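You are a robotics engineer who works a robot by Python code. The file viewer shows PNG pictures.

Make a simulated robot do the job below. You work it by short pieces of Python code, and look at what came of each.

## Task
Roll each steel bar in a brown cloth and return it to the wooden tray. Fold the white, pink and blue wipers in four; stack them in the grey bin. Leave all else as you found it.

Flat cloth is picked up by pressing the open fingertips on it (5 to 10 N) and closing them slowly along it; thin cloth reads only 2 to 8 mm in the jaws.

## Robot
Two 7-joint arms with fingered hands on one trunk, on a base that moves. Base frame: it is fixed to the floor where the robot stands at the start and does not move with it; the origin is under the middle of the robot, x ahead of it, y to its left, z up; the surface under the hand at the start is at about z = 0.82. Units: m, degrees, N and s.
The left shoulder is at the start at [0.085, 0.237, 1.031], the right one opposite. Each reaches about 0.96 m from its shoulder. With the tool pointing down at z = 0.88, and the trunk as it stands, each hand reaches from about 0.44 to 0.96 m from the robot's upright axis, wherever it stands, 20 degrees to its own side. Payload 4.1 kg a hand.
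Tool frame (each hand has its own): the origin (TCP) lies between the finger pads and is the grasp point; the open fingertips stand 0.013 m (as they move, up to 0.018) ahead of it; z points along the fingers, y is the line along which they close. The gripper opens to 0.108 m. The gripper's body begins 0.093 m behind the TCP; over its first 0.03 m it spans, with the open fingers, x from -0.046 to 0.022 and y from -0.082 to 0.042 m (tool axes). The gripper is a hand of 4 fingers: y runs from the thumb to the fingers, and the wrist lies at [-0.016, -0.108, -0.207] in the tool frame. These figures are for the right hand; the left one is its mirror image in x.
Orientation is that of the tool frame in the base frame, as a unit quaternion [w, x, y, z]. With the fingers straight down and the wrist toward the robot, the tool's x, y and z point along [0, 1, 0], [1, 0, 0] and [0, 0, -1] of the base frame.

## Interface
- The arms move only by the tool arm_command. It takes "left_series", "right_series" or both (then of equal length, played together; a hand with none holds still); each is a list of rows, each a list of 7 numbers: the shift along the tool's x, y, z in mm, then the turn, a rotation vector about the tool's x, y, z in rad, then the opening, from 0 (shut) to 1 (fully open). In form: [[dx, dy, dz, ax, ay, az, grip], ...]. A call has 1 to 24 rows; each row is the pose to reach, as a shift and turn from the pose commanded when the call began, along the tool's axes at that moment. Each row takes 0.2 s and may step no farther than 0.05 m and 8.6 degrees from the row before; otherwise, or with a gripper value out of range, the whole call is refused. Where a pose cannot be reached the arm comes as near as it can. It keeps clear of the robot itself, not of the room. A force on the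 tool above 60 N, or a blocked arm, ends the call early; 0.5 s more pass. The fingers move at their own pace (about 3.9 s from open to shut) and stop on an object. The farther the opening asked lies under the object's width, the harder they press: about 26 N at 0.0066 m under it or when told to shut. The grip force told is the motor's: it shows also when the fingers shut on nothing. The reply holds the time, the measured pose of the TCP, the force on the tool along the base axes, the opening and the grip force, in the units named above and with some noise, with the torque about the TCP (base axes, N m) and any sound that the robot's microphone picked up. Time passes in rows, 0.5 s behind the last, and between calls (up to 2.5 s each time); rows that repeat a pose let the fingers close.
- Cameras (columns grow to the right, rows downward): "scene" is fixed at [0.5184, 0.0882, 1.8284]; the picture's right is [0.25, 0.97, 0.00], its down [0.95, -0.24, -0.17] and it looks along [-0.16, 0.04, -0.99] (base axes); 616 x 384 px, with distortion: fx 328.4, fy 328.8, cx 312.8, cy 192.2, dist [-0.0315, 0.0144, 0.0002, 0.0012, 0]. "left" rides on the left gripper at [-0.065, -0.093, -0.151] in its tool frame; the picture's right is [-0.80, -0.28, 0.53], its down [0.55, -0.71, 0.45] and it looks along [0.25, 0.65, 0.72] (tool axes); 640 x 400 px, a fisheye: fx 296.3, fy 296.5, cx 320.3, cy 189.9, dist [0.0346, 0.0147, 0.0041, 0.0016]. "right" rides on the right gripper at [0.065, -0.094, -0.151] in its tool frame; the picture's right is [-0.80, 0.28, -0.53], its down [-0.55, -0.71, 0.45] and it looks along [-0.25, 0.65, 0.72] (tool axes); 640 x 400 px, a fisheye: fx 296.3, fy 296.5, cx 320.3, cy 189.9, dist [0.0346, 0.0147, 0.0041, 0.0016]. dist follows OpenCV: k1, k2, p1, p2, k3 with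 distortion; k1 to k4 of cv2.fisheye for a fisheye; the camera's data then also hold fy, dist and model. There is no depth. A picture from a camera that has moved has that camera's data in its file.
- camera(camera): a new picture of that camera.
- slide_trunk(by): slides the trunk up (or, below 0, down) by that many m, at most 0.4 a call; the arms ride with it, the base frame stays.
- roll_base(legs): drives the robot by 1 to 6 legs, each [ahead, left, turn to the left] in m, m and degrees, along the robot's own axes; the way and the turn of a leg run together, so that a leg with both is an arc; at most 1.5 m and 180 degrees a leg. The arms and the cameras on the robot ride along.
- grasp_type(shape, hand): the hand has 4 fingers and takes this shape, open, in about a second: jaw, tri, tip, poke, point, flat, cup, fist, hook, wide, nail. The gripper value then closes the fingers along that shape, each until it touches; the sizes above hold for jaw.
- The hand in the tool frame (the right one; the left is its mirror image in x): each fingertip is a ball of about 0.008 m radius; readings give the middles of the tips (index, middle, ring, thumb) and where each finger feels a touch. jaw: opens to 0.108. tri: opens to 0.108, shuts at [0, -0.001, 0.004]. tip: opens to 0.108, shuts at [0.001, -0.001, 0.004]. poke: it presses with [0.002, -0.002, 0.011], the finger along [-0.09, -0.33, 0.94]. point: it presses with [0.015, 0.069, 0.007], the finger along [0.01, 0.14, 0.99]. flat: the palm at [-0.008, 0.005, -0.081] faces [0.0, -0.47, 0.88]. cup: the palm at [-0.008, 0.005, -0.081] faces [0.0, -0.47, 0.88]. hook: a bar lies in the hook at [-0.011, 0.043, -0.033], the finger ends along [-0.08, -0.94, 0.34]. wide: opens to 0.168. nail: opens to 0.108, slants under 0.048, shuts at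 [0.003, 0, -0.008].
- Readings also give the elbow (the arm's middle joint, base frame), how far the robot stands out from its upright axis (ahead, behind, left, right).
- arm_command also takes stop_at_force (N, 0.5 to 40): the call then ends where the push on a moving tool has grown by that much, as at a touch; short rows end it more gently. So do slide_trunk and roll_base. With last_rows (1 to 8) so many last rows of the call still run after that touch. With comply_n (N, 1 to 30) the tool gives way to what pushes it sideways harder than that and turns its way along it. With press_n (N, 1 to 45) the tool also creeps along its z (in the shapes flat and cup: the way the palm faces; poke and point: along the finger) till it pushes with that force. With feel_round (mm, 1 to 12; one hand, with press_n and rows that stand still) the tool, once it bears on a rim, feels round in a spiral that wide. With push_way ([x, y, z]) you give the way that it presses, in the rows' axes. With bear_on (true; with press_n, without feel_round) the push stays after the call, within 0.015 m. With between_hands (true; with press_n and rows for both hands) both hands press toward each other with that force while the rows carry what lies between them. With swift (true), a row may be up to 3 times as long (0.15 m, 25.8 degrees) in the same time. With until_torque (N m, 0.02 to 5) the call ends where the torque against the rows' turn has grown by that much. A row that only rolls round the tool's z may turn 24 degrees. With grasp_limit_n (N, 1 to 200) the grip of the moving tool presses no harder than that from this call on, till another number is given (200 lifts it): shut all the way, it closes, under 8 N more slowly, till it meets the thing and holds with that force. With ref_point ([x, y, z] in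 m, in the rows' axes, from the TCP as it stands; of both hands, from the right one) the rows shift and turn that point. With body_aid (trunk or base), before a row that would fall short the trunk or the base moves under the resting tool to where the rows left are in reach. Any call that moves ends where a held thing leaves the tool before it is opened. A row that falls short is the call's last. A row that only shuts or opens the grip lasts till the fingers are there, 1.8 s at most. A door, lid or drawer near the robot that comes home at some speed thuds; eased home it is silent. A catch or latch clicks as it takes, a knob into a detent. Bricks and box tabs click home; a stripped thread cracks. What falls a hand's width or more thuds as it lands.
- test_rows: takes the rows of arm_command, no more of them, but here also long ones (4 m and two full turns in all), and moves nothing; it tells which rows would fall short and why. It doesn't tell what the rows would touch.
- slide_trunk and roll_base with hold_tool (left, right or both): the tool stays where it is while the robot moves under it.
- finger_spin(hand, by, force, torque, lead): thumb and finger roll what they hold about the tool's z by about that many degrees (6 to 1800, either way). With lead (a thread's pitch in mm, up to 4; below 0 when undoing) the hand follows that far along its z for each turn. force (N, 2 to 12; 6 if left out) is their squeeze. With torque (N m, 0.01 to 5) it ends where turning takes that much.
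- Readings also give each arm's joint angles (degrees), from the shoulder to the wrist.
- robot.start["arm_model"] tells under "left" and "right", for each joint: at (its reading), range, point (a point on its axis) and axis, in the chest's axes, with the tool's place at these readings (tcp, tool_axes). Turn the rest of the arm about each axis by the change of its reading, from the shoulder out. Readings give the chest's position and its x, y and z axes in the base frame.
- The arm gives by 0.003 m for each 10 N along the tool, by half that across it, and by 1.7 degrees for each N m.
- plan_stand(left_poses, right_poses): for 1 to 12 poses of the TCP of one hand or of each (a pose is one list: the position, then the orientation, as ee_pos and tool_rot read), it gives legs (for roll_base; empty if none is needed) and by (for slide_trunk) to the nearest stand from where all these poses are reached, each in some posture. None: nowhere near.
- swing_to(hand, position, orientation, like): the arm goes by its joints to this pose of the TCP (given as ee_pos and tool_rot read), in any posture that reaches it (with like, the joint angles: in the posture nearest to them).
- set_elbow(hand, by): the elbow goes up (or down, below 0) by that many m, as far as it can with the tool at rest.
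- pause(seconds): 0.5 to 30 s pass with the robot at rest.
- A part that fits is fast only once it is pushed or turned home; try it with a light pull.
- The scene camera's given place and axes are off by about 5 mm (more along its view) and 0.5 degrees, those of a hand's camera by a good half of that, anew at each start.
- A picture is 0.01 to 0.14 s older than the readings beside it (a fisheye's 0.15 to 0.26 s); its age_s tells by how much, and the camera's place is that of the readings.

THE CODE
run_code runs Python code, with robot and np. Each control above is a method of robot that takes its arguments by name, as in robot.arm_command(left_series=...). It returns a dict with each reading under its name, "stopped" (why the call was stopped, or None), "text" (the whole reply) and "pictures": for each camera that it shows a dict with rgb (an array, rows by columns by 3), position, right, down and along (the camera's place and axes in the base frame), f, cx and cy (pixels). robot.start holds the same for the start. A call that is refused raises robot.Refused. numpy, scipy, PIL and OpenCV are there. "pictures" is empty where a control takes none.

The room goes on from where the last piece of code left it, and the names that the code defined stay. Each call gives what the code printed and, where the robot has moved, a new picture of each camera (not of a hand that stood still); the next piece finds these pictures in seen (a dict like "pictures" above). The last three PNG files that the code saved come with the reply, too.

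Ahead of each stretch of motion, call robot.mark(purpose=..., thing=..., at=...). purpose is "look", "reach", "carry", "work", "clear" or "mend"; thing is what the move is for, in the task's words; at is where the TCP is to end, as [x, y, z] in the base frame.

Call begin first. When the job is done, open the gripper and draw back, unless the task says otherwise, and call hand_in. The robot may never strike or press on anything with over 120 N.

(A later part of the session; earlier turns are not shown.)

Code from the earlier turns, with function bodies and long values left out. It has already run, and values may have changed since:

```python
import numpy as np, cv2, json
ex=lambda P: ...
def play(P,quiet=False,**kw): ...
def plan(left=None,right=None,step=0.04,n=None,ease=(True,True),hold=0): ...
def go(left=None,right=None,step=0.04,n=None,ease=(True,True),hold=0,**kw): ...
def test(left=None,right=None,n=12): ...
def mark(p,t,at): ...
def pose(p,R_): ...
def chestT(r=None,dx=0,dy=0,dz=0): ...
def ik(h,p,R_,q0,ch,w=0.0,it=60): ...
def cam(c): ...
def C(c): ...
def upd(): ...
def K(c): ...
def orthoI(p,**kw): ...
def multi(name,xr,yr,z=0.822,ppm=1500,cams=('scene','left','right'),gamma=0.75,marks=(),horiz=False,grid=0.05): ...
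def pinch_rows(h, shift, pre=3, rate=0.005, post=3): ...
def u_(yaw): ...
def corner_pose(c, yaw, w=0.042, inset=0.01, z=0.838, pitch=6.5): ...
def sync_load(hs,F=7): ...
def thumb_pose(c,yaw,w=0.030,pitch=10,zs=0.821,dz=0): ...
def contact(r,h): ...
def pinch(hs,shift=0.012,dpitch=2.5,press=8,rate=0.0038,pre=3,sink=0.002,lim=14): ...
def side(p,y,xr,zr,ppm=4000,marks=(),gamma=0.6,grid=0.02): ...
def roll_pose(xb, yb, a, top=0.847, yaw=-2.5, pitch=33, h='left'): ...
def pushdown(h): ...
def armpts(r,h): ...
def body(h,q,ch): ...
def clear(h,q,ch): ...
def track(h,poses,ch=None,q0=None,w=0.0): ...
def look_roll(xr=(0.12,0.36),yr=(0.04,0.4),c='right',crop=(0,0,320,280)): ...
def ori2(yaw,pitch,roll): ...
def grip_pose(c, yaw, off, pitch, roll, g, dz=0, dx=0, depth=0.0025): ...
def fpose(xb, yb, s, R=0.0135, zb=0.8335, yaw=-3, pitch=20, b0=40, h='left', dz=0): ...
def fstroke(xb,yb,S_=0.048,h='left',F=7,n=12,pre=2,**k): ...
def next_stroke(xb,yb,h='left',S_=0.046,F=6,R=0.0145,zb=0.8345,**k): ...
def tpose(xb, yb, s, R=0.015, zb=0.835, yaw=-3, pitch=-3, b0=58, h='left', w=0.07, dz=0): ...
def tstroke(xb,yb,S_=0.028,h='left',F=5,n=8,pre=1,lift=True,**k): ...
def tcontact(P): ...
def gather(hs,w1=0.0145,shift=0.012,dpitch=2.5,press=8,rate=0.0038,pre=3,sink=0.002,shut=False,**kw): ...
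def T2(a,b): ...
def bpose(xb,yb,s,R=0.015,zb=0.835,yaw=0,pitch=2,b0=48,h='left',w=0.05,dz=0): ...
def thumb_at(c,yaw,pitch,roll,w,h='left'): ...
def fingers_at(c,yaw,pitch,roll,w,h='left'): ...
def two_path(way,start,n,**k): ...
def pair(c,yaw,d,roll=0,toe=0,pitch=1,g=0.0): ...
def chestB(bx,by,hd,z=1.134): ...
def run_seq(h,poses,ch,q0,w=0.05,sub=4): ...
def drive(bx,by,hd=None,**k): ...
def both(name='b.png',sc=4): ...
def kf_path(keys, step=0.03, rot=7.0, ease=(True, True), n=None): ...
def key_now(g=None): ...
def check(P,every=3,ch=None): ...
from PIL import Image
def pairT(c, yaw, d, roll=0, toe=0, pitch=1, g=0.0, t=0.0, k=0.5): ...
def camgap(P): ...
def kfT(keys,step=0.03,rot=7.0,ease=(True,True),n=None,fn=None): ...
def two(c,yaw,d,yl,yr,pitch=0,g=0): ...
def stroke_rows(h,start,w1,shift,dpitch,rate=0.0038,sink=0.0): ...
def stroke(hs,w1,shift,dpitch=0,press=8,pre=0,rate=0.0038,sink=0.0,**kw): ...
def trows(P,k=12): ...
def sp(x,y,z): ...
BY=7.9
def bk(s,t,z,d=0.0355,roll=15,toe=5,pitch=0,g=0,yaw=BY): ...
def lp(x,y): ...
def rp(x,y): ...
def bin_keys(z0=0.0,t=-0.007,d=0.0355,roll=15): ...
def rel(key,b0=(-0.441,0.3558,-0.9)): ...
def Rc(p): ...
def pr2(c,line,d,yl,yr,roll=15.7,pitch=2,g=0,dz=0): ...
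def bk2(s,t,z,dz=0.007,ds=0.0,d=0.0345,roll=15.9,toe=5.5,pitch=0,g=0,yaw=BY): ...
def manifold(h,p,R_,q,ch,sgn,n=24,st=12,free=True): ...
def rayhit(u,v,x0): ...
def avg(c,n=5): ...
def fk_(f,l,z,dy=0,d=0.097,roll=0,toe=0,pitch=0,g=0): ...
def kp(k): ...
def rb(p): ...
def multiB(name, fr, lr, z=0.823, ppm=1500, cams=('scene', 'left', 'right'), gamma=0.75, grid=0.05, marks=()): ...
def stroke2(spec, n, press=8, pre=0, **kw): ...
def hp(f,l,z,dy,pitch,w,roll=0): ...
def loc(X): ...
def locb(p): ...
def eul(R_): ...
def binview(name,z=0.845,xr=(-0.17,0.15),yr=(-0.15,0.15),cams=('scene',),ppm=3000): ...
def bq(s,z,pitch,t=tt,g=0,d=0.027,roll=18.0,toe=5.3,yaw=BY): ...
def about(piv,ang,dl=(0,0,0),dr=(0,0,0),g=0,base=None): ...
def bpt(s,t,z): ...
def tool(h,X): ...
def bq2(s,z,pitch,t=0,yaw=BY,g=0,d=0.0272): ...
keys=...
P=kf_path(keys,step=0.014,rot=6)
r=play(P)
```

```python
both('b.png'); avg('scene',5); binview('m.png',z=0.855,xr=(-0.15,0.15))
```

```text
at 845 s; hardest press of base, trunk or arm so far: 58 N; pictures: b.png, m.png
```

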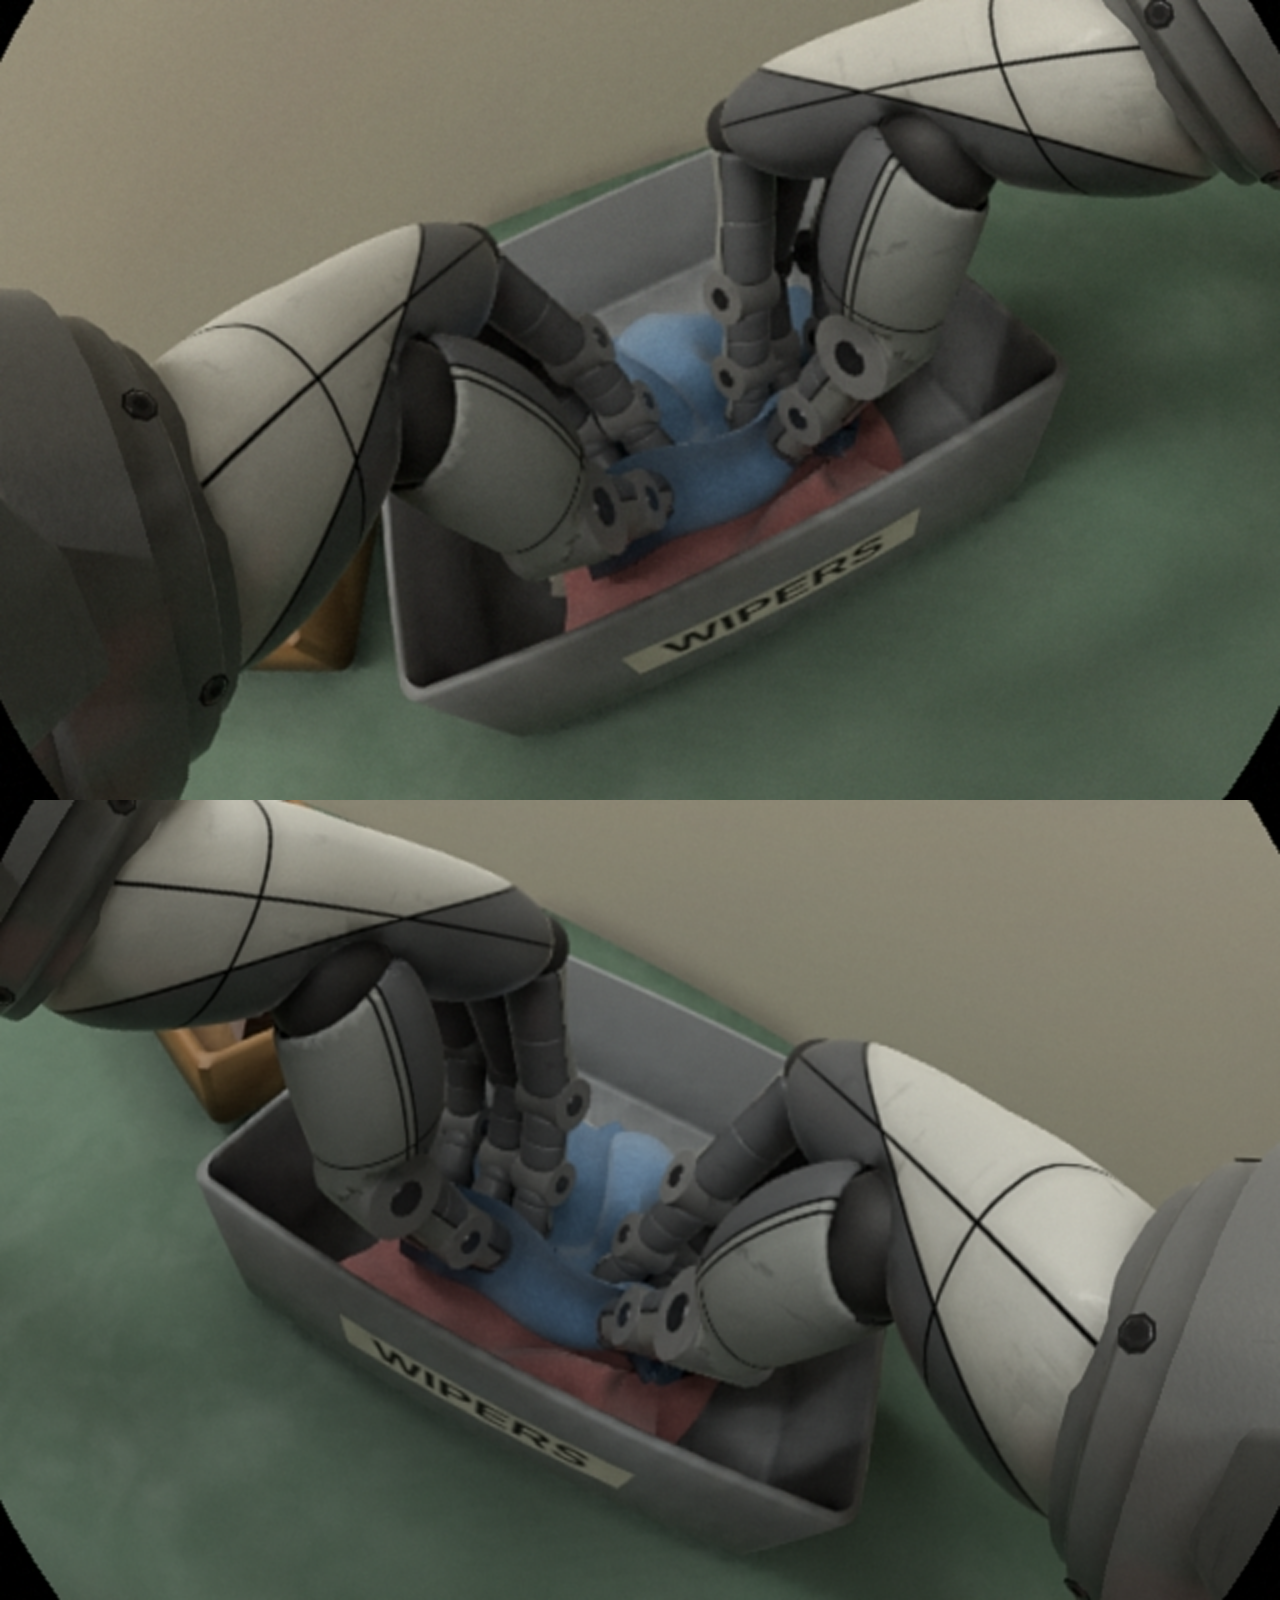

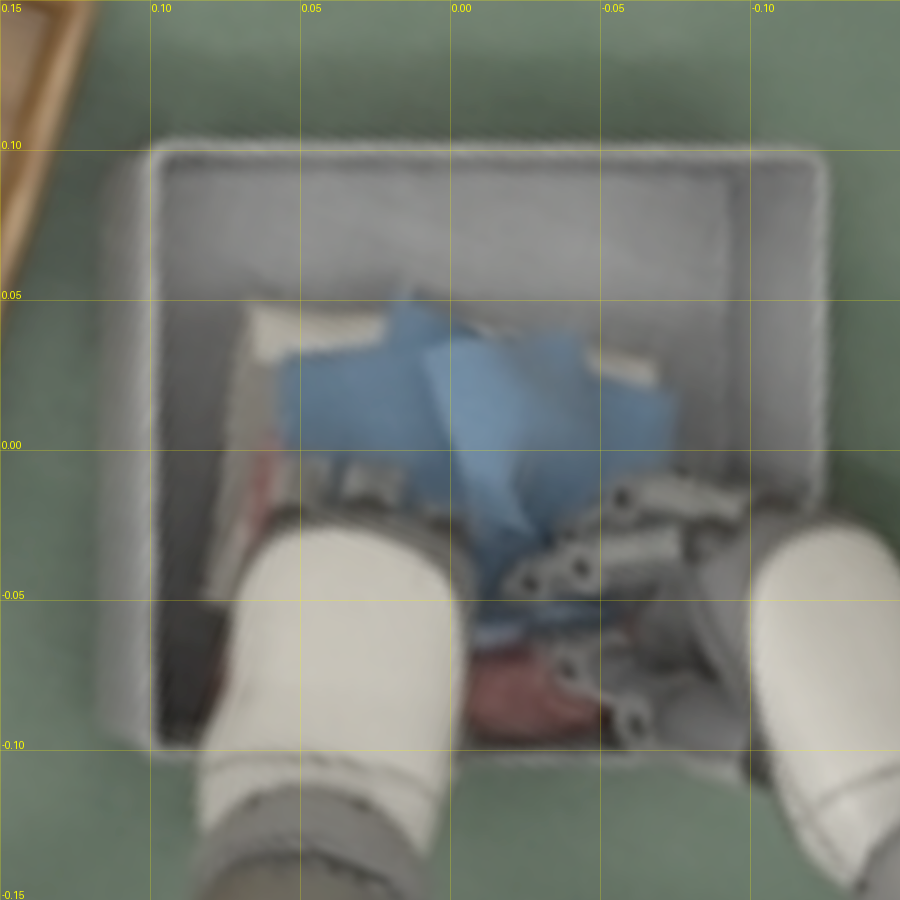

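```python
keys=[key_now(0),bq2(-0.04,0.897,5,-0.001),bq2(-0.012,0.935,8,0),bq2(0.005,0.985,10,0),bq2(-0.03,1.02,12,0.003),bq2(-0.125,1.022,12,0.02)]
P=kf_path(keys,step=0.024,rot=6); print(len(P['left']),camgap(P)); check(P,every=2)
mark('mend','blue wiper',P['right'][-1][0])
r=play(P)
for h in ('left','right'): print(h,r[h+'_fingertips'],locb(np.array(r[h+'_ee_pos'])))
```

```text
14 0.03596383446830044
left err 0.0000 margin [(35, 5), (36, 5), (36, 5), (33, 5), (27, 3), (18, 3), (14, 3), (14, 3)] clear 0.064 [ 69.  44. -59. 130.  35. -90. 100.]
right err 0.0000 margin [(20, 7), (21, 7), (22, 7), (24, 7), (28, 7), (33, 3), (30, 3), (30, 3)] clear 0.115 [  99.   61.  -84.  114. -120.   51.  -91.]
t 847.8 stopped: None | base [-0.2001, -0.2604, 3.7] chest z 1.1301
  left [0.4057, -0.213, 1.0215] yaw/pitch/roll [  2.   12.  -18.2] F [1.4, 0.8, -0.7] T [-0.2, 0.13, -0.18] w 0.0082 gf 14.0 elb [0.195, 0.127, 0.994] q [58.4, 32.4, -45.3, 129.1, 28.9, -100.1, 85.6]
  right [0.4136, -0.2675, 1.0223] yaw/pitch/roll [13.3 11.9 18.4] F [1.2, 2.1, -0.7] T [0.2, 0.19, 0.2] w 0.0 gf 6.5 elb [0.202, -0.672, 1.31] q [107.0, 60.5, -94.3, 113.7, -119.6, 45.8, -85.6]
  * left joints allow a turn about the tool's z of [260.0, -60.0]
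  * right joints allow a turn about the tool's z of [360.0, -30.0]
  * hardest press of base, trunk or arm so far 58 N
  * stops so far 1
left [[-0.0084, 0.0109, 0.0037], [0.0091, 0.0106, 0.0037], [0.0274, 0.0173, -0.0013], [-0.0022, -0.0042, 0.0018]] [-0.125  0.048  1.022]
right [[0.0094, 0.008, 0.006], [-0.0096, 0.0089, 0.0056], [-0.0271, 0.0006, -0.0001], [0.0003, -0.0065, 0.0038]] [-0.125 -0.007  1.022]
at 848 s; hardest press of base, trunk or arm so far: 58 N; pictures: scene, right, left
```

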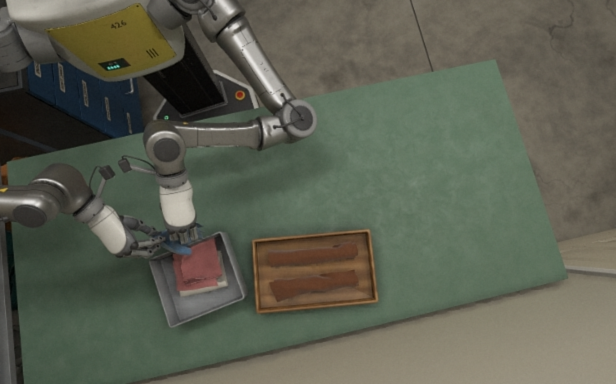

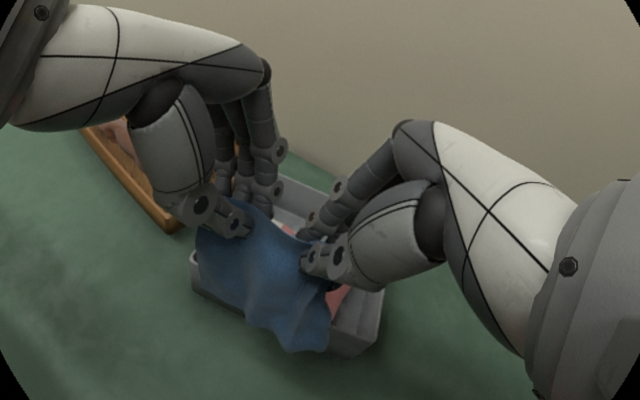

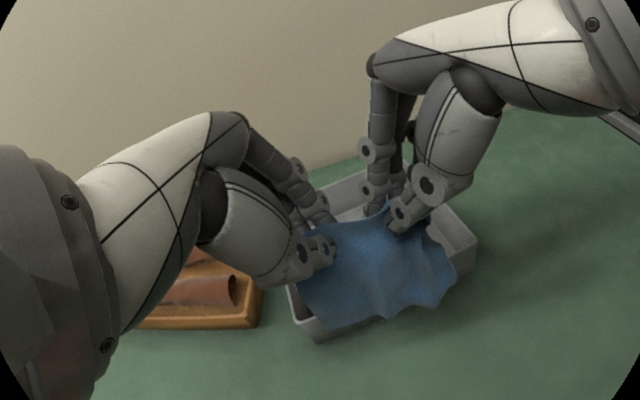

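```python
both('b.png'); avg('scene',8); binview('m.png',z=0.845,xr=(-0.2,0.13))
```

```text
at 850 s; hardest press of base, trunk or arm so far: 58 N; pictures: b.png, m.png
```

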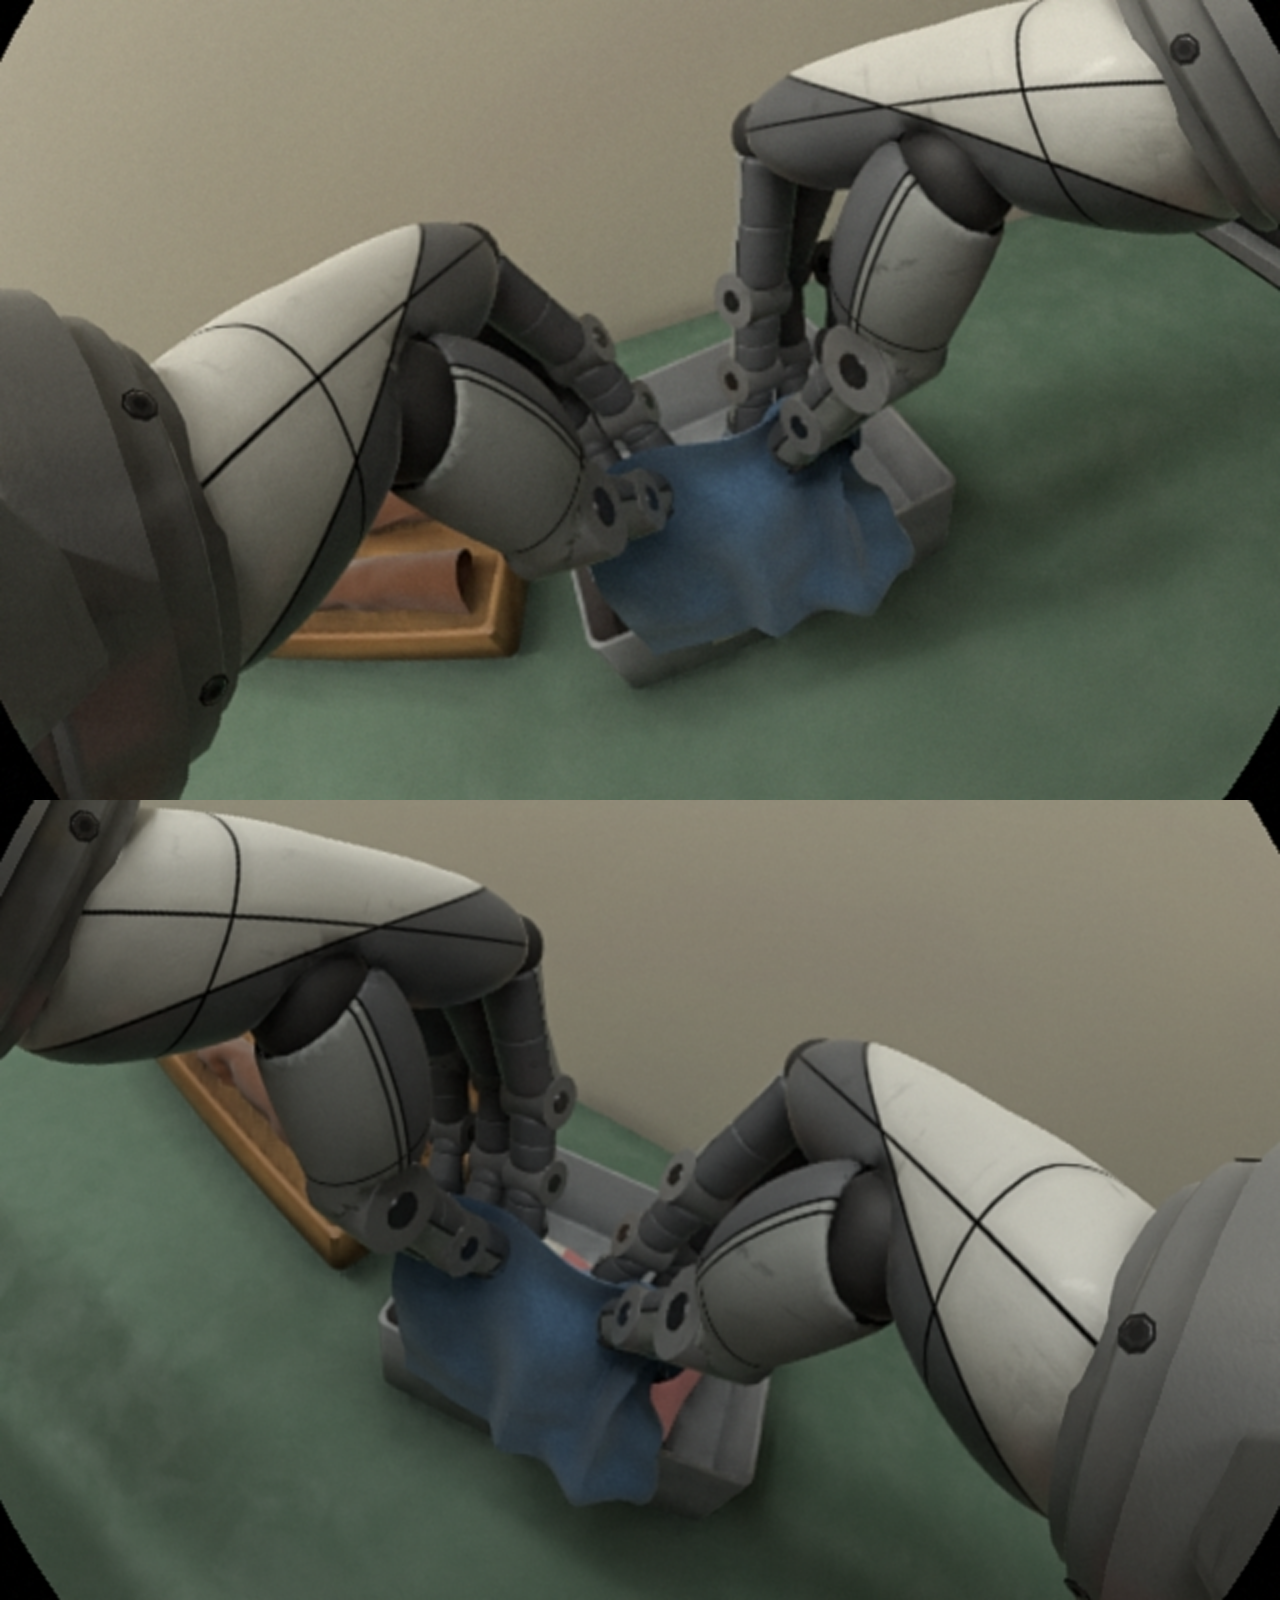

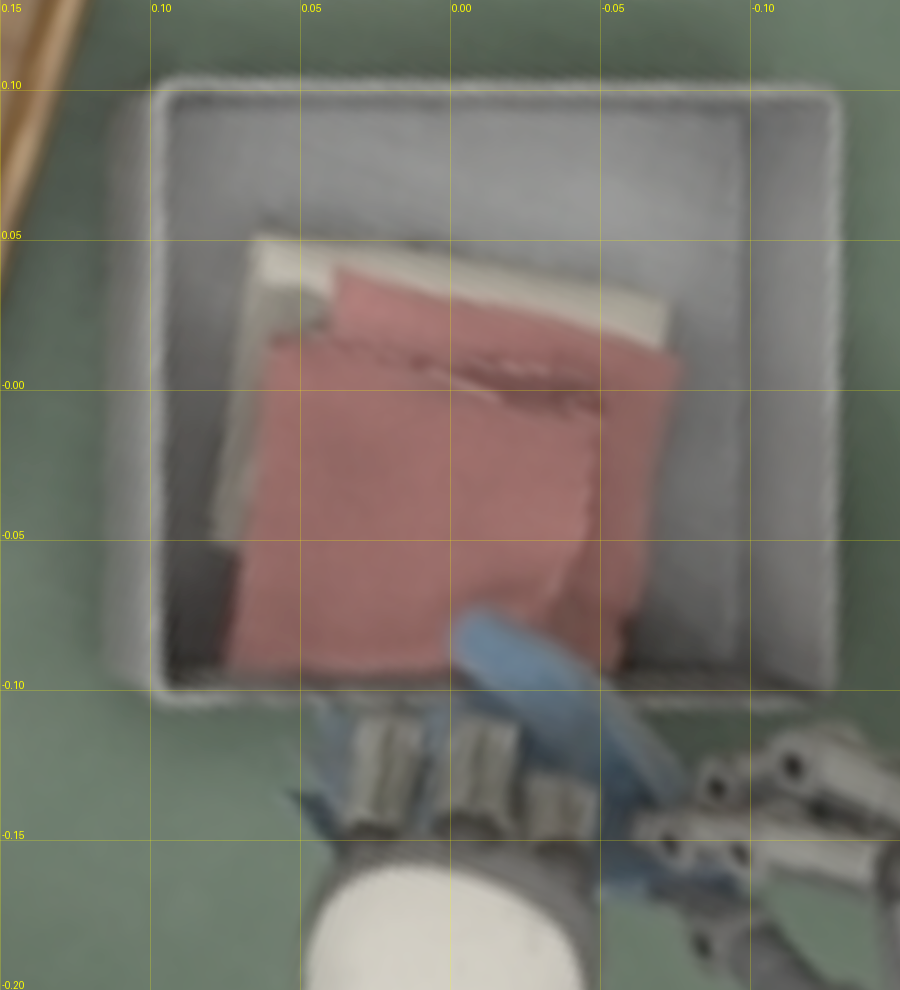

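```python
mark('mend','blue wiper',[0.42,0.36,1.022])
r=drive(-0.1096,0.0383,35.1)
bx,by,bh=r['robot x, y, heading']
for h in ('left','right'): print(h,r[h+'_fingertips'],rb(r[h+'_ee_pos']))
print(np.round(key_now(0),4))
```

```text
t 852.4 stopped: None | base [-0.1119, 0.035, 34.8] chest z 1.1301
  left [0.3811, 0.393, 1.0218] yaw/pitch/roll [ 34.   12.1 -18. ] F [0.5, 2.2, -0.1] T [-0.38, -0.05, -0.34] w 0.008 gf 14.3 elb [0.025, 0.572, 0.994] q [58.6, 32.2, -45.6, 129.1, 28.7, -100.7, 86.0]
  right [0.4159, 0.3509, 1.0227] yaw/pitch/roll [45.  11.9 18.3] F [-1.5, 0.7, -0.3] T [0.06, 0.07, -0.01] w 0.0 gf 6.9 elb [0.448, -0.104, 1.31] q [107.1, 60.5, -94.3, 113.8, -119.5, 45.8, -85.7]
  * hardest press of base, trunk or arm so far 58 N
  * stops so far 1
left [[-0.0084, 0.0109, 0.0037], [0.0091, 0.0106, 0.0037], [0.0274, 0.0173, -0.0013], [-0.0022, -0.0042, 0.0018]] [0.609 0.013 1.022]
right [[0.0088, 0.007, 0.0055], [-0.0097, 0.0074, 0.005], [-0.0271, 0.0006, -0.0001], [0.0003, -0.0065, 0.0038]] [ 0.614 -0.042  1.023]
[3.98500e-01 3.72000e-01 1.02230e+00 3.95772e+01 2.73000e-02 1.81307e+01
 5.52230e+00 1.19964e+01 0.00000e+00]
at 853 s; hardest press of base, trunk or arm so far: 58 N; pictures: scene, right, left
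```

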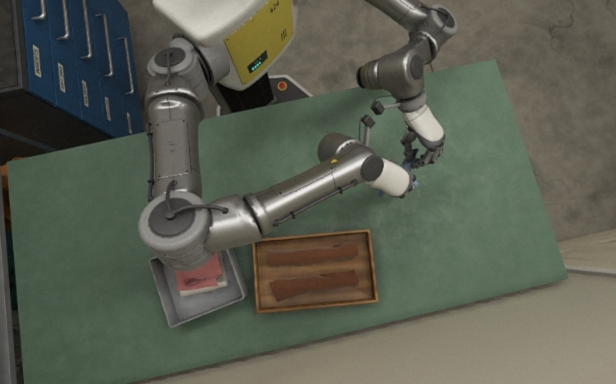

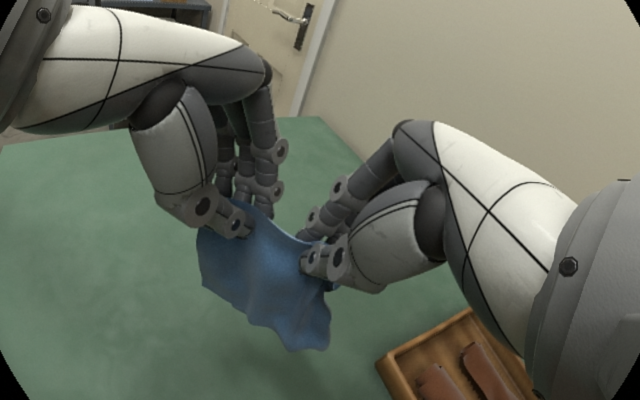

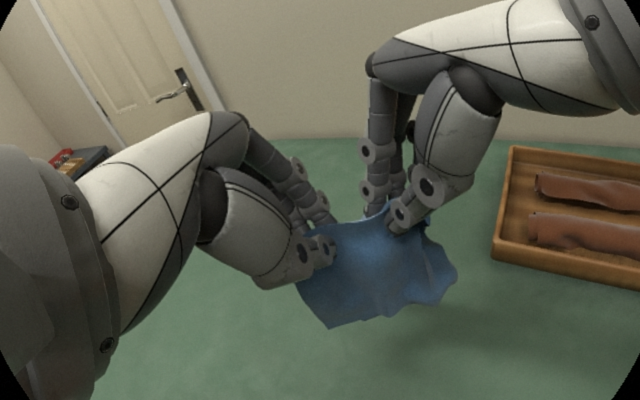

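```python
both('b.png'); avg('scene',8); binview('m.png',z=0.845,xr=(-0.13,0.13))
im=np.array(K('scene')['rgb']); Image.fromarray((255*(im/255.)**0.7).astype(np.uint8)).crop((340,110,480,230)).resize((1120,960),Image.LANCZOS).save('s.png')
```

```text
at 853 s; hardest press of base, trunk or arm so far: 58 N; pictures: b.png, m.png, s.png
```

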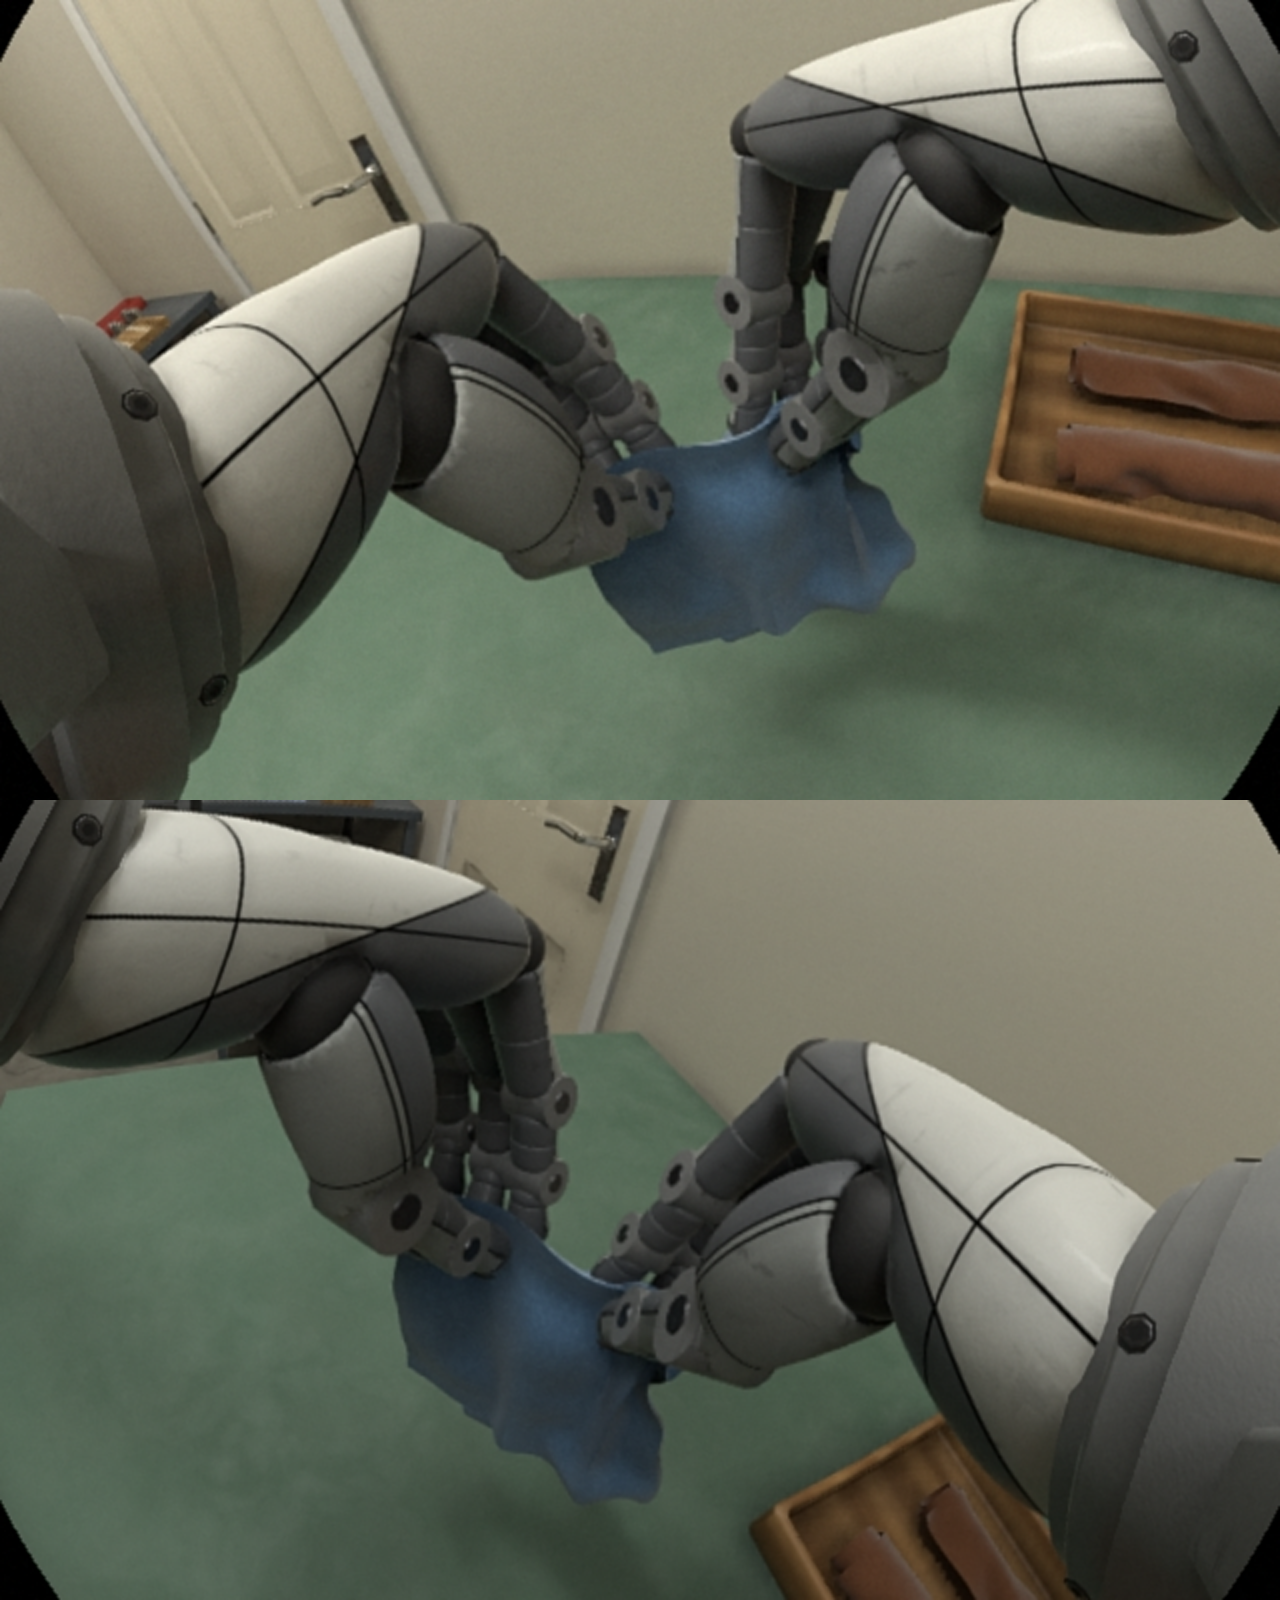

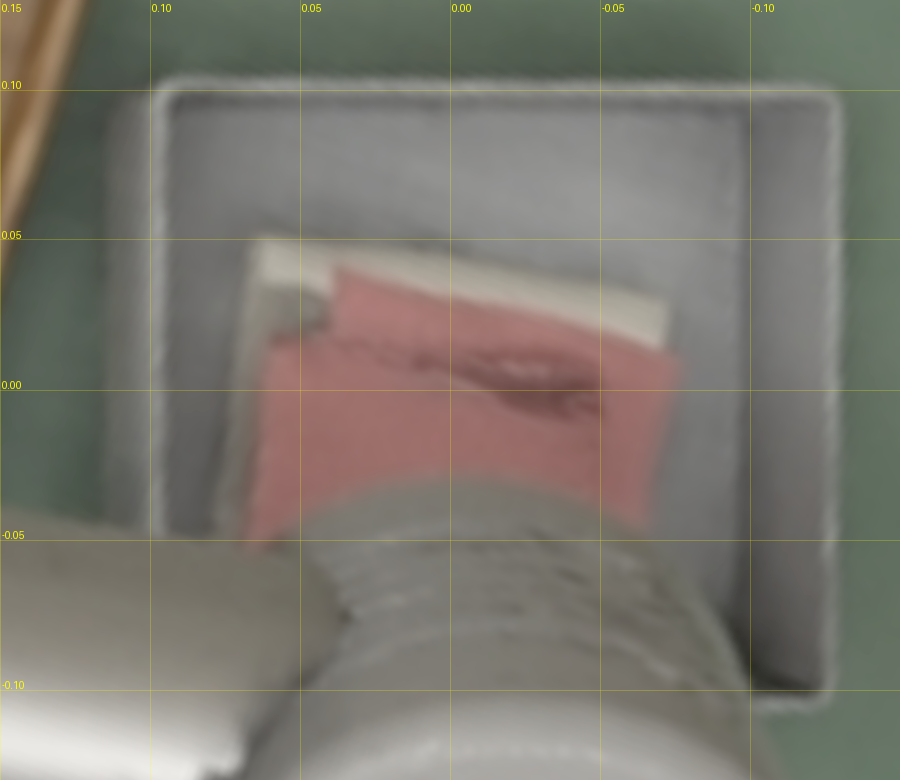

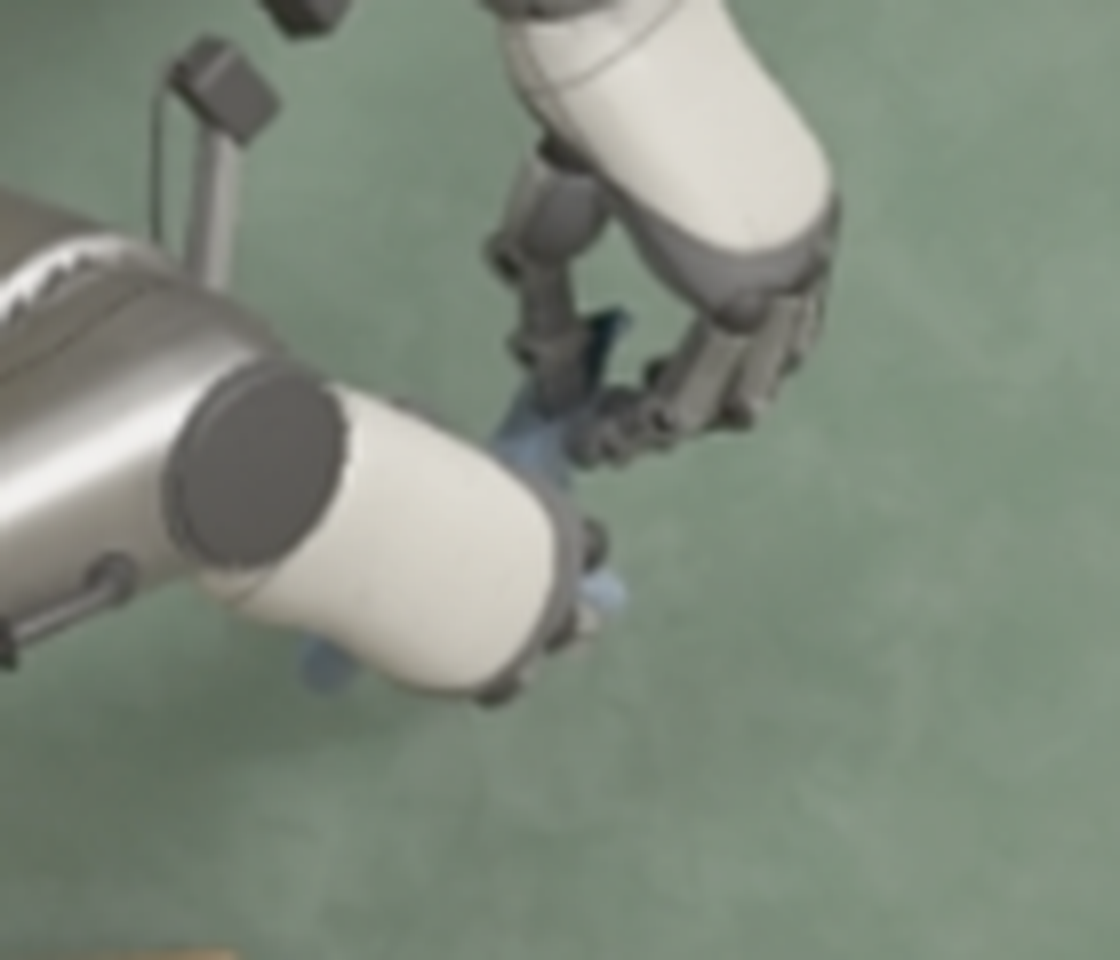

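```python
def fq(f,l,z,pitch,dy=5,g=0,d=0.0272): return fk_(f,l,z,dy,d,17.8+0.04*max(pitch-5,0),5.4+0.04*max(pitch-5,0),pitch,g)
keys=[key_now(0),fq(0.632,-0.002,0.975,6),fq(0.658,0.005,0.938,0),fq(0.712,0.011,0.917,2),fq(0.716,0.011,0.902,8),fq(0.692,0.009,0.878,7),fq(0.668,0.007,0.853,3)]
P=kf_path(keys,step=0.018,rot=6); print(len(P['left']),camgap(P)); check(P,every=2)
mark('mend','blue wiper',P['right'][-1][0])
r=play(P)
```

```text
16 0.0350665037440127
left err 0.0000 margin [(16, 3), (18, 3), (23, 3), (29, 3), (34, 3), (35, 3), (32, 3), (31, 3), (31, 3)] clear 0.113 [ 55.  40. -62. 113.  30. -72.  88.]
right err 0.0000 margin [(32, 7), (31, 7), (29, 7), (28, 7), (26, 7), (25, 7), (26, 7), (27, 7), (27, 7)] clear 0.142 [  86.   47.  -91.   93. -120.   39. -101.]
t 857.1 stopped: None | base [-0.1118, 0.0349, 34.8] chest z 1.1301
  left [0.4153, 0.4432, 0.8527] yaw/pitch/roll [ 34.4   3.2 -17.6] F [-0.8, 1.7, 2.0] T [-0.33, -0.1, -0.19] w 0.0082 gf 14.2 elb [-0.025, 0.558, 0.923] q [46.1, 31.7, -49.5, 111.5, 25.6, -79.6, 75.9]
  right [0.4497, 0.4017, 0.8532] yaw/pitch/roll [45.2  3.2 18. ] F [0.3, 1.7, 0.0] T [0.17, 0.01, 0.08] w 0.0 gf 6.0 elb [0.468, -0.023, 1.21] q [92.8, 45.9, -99.9, 93.1, -120.4, 33.8, -94.1]
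  * left joints allow a turn about the tool's z of [230.0, -40.0]
  * right joints allow a turn about the tool's z of [320.0, -20.0]
  * hardest press of base, trunk or arm so far 58 N
  * stops so far 1
at 857 s; hardest press of base, trunk or arm so far: 58 N; pictures: scene, right, left
```

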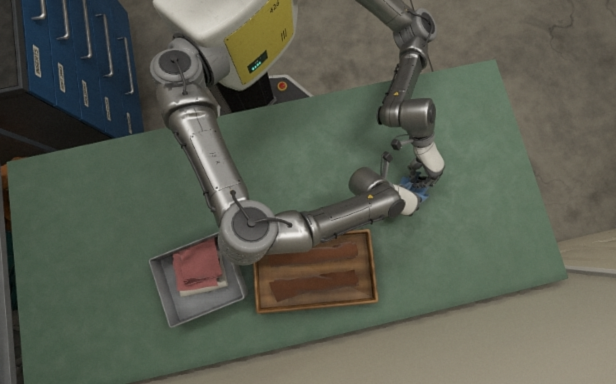

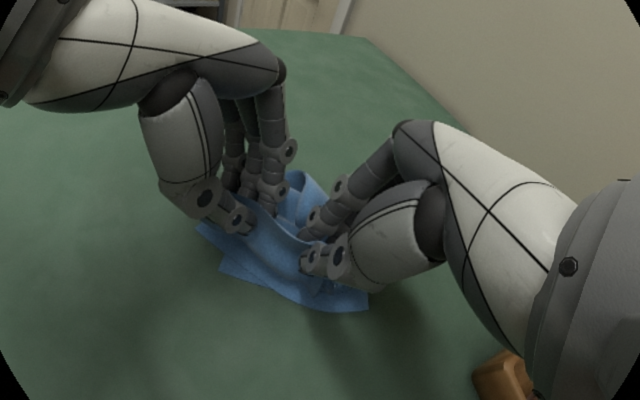

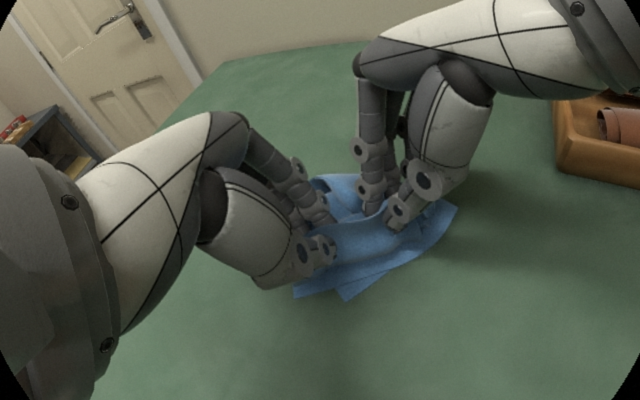

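```python
both('b.png'); avg('scene',4); multiB('m.png',(0.48,0.84),(-0.12,0.14),ppm=2000,z=0.825)
```

```text
at 857 s; hardest press of base, trunk or arm so far: 58 N; pictures: b.png, m.png
```

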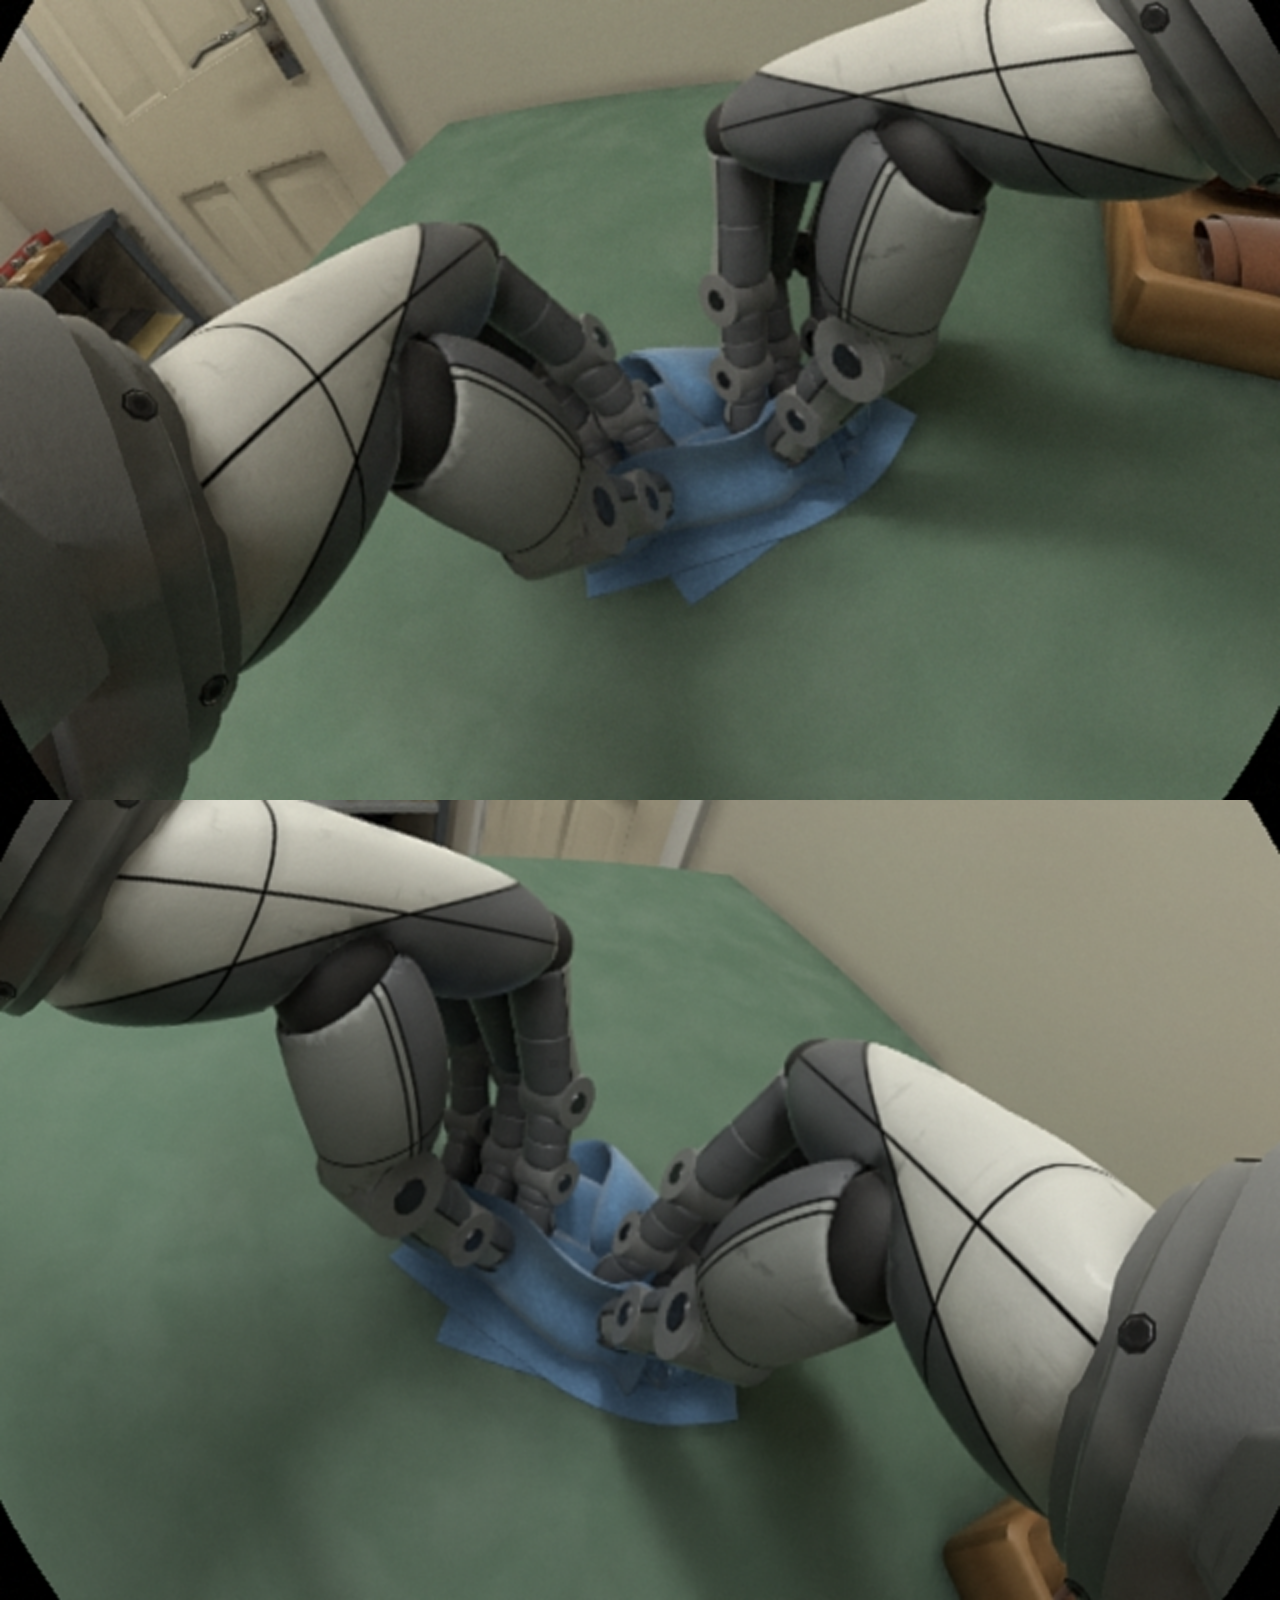

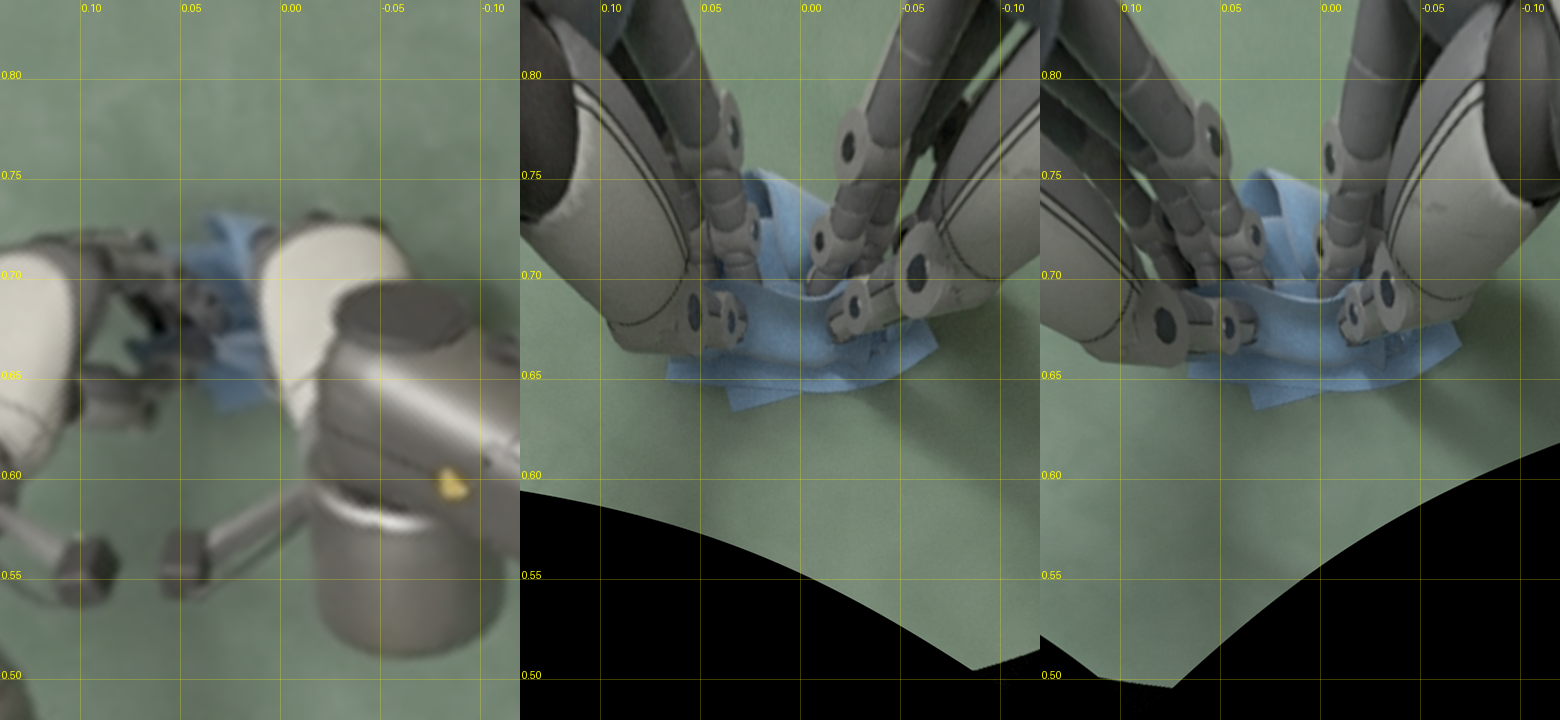

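```python
keys=[key_now(0),fq(0.70,0.009,0.856,0),fq(0.735,0.011,0.852,-3)]
P=kf_path(keys,step=0.016,rot=6); print(len(P['left']),camgap(P)); check(P,every=2)
mark('mend','blue wiper',P['right'][-1][0])
r=play(P)
```

```text
6 0.039438169156778974
left err 0.0000 margin [(34, 3), (39, 5), (42, 5), (43, 5)] clear 0.062 [ 56.  33. -52.  96.  41. -71.  70.]
right err 0.0000 margin [(20, 7), (19, 7), (21, 7), (23, 7)] clear 0.141 [  86.   40.  -92.   71.  -92.   36. -132.]
t 858.8 stopped: None | base [-0.1119, 0.0349, 34.8] chest z 1.13
  left [0.4676, 0.4846, 0.8518] yaw/pitch/roll [ 34.2  -3.2 -17.8] F [-0.7, 2.4, 2.5] T [-0.46, -0.19, -0.33] w 0.0082 gf 13.9 elb [0.016, 0.557, 0.956] q [53.3, 29.5, -47.1, 95.1, 38.4, -74.3, 66.3]
  right [0.5024, 0.4432, 0.852] yaw/pitch/roll [45.  -3.1 18. ] F [-0.6, 0.6, -0.6] T [0.13, 0.04, 0.01] w 0.0 gf 6.3 elb [0.463, 0.009, 1.181] q [90.0, 40.1, -100.2, 70.9, -86.1, 30.8, -132.1]
  * left joints allow a turn about the tool's z of [110.0, -30.0]
  * right joints allow a turn about the tool's z of [100.0, -20.0]
  * hardest press of base, trunk or arm so far 58 N
  * stops so far 1
at 859 s; hardest press of base, trunk or arm so far: 58 N; pictures: scene, right, left
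```

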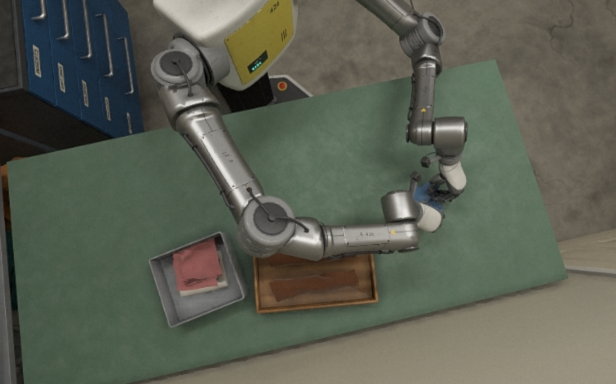

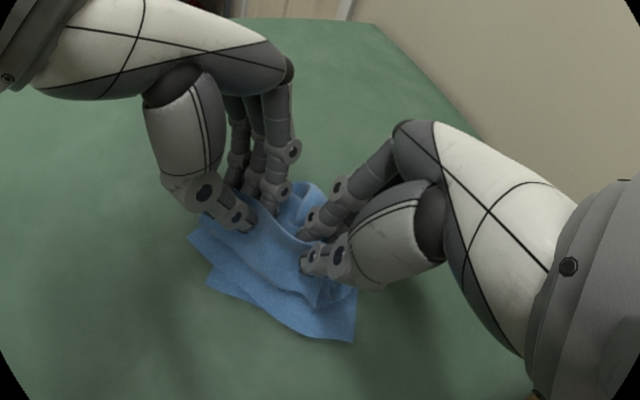

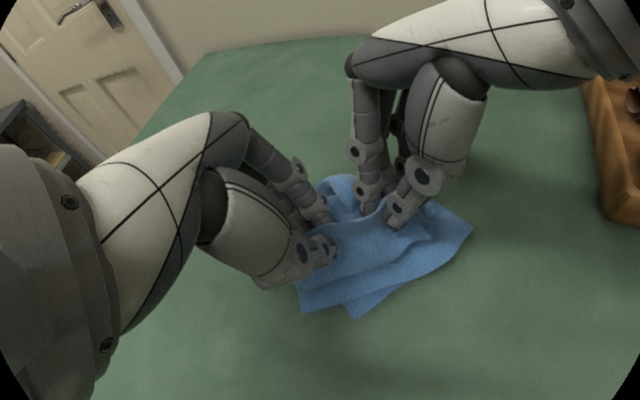

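```python
both('b.png'); avg('scene',4); multiB('m.png',(0.52,0.88),(-0.12,0.14),ppm=2000,z=0.825)
```

```text
at 859 s; hardest press of base, trunk or arm so far: 58 N; pictures: b.png, m.png
```

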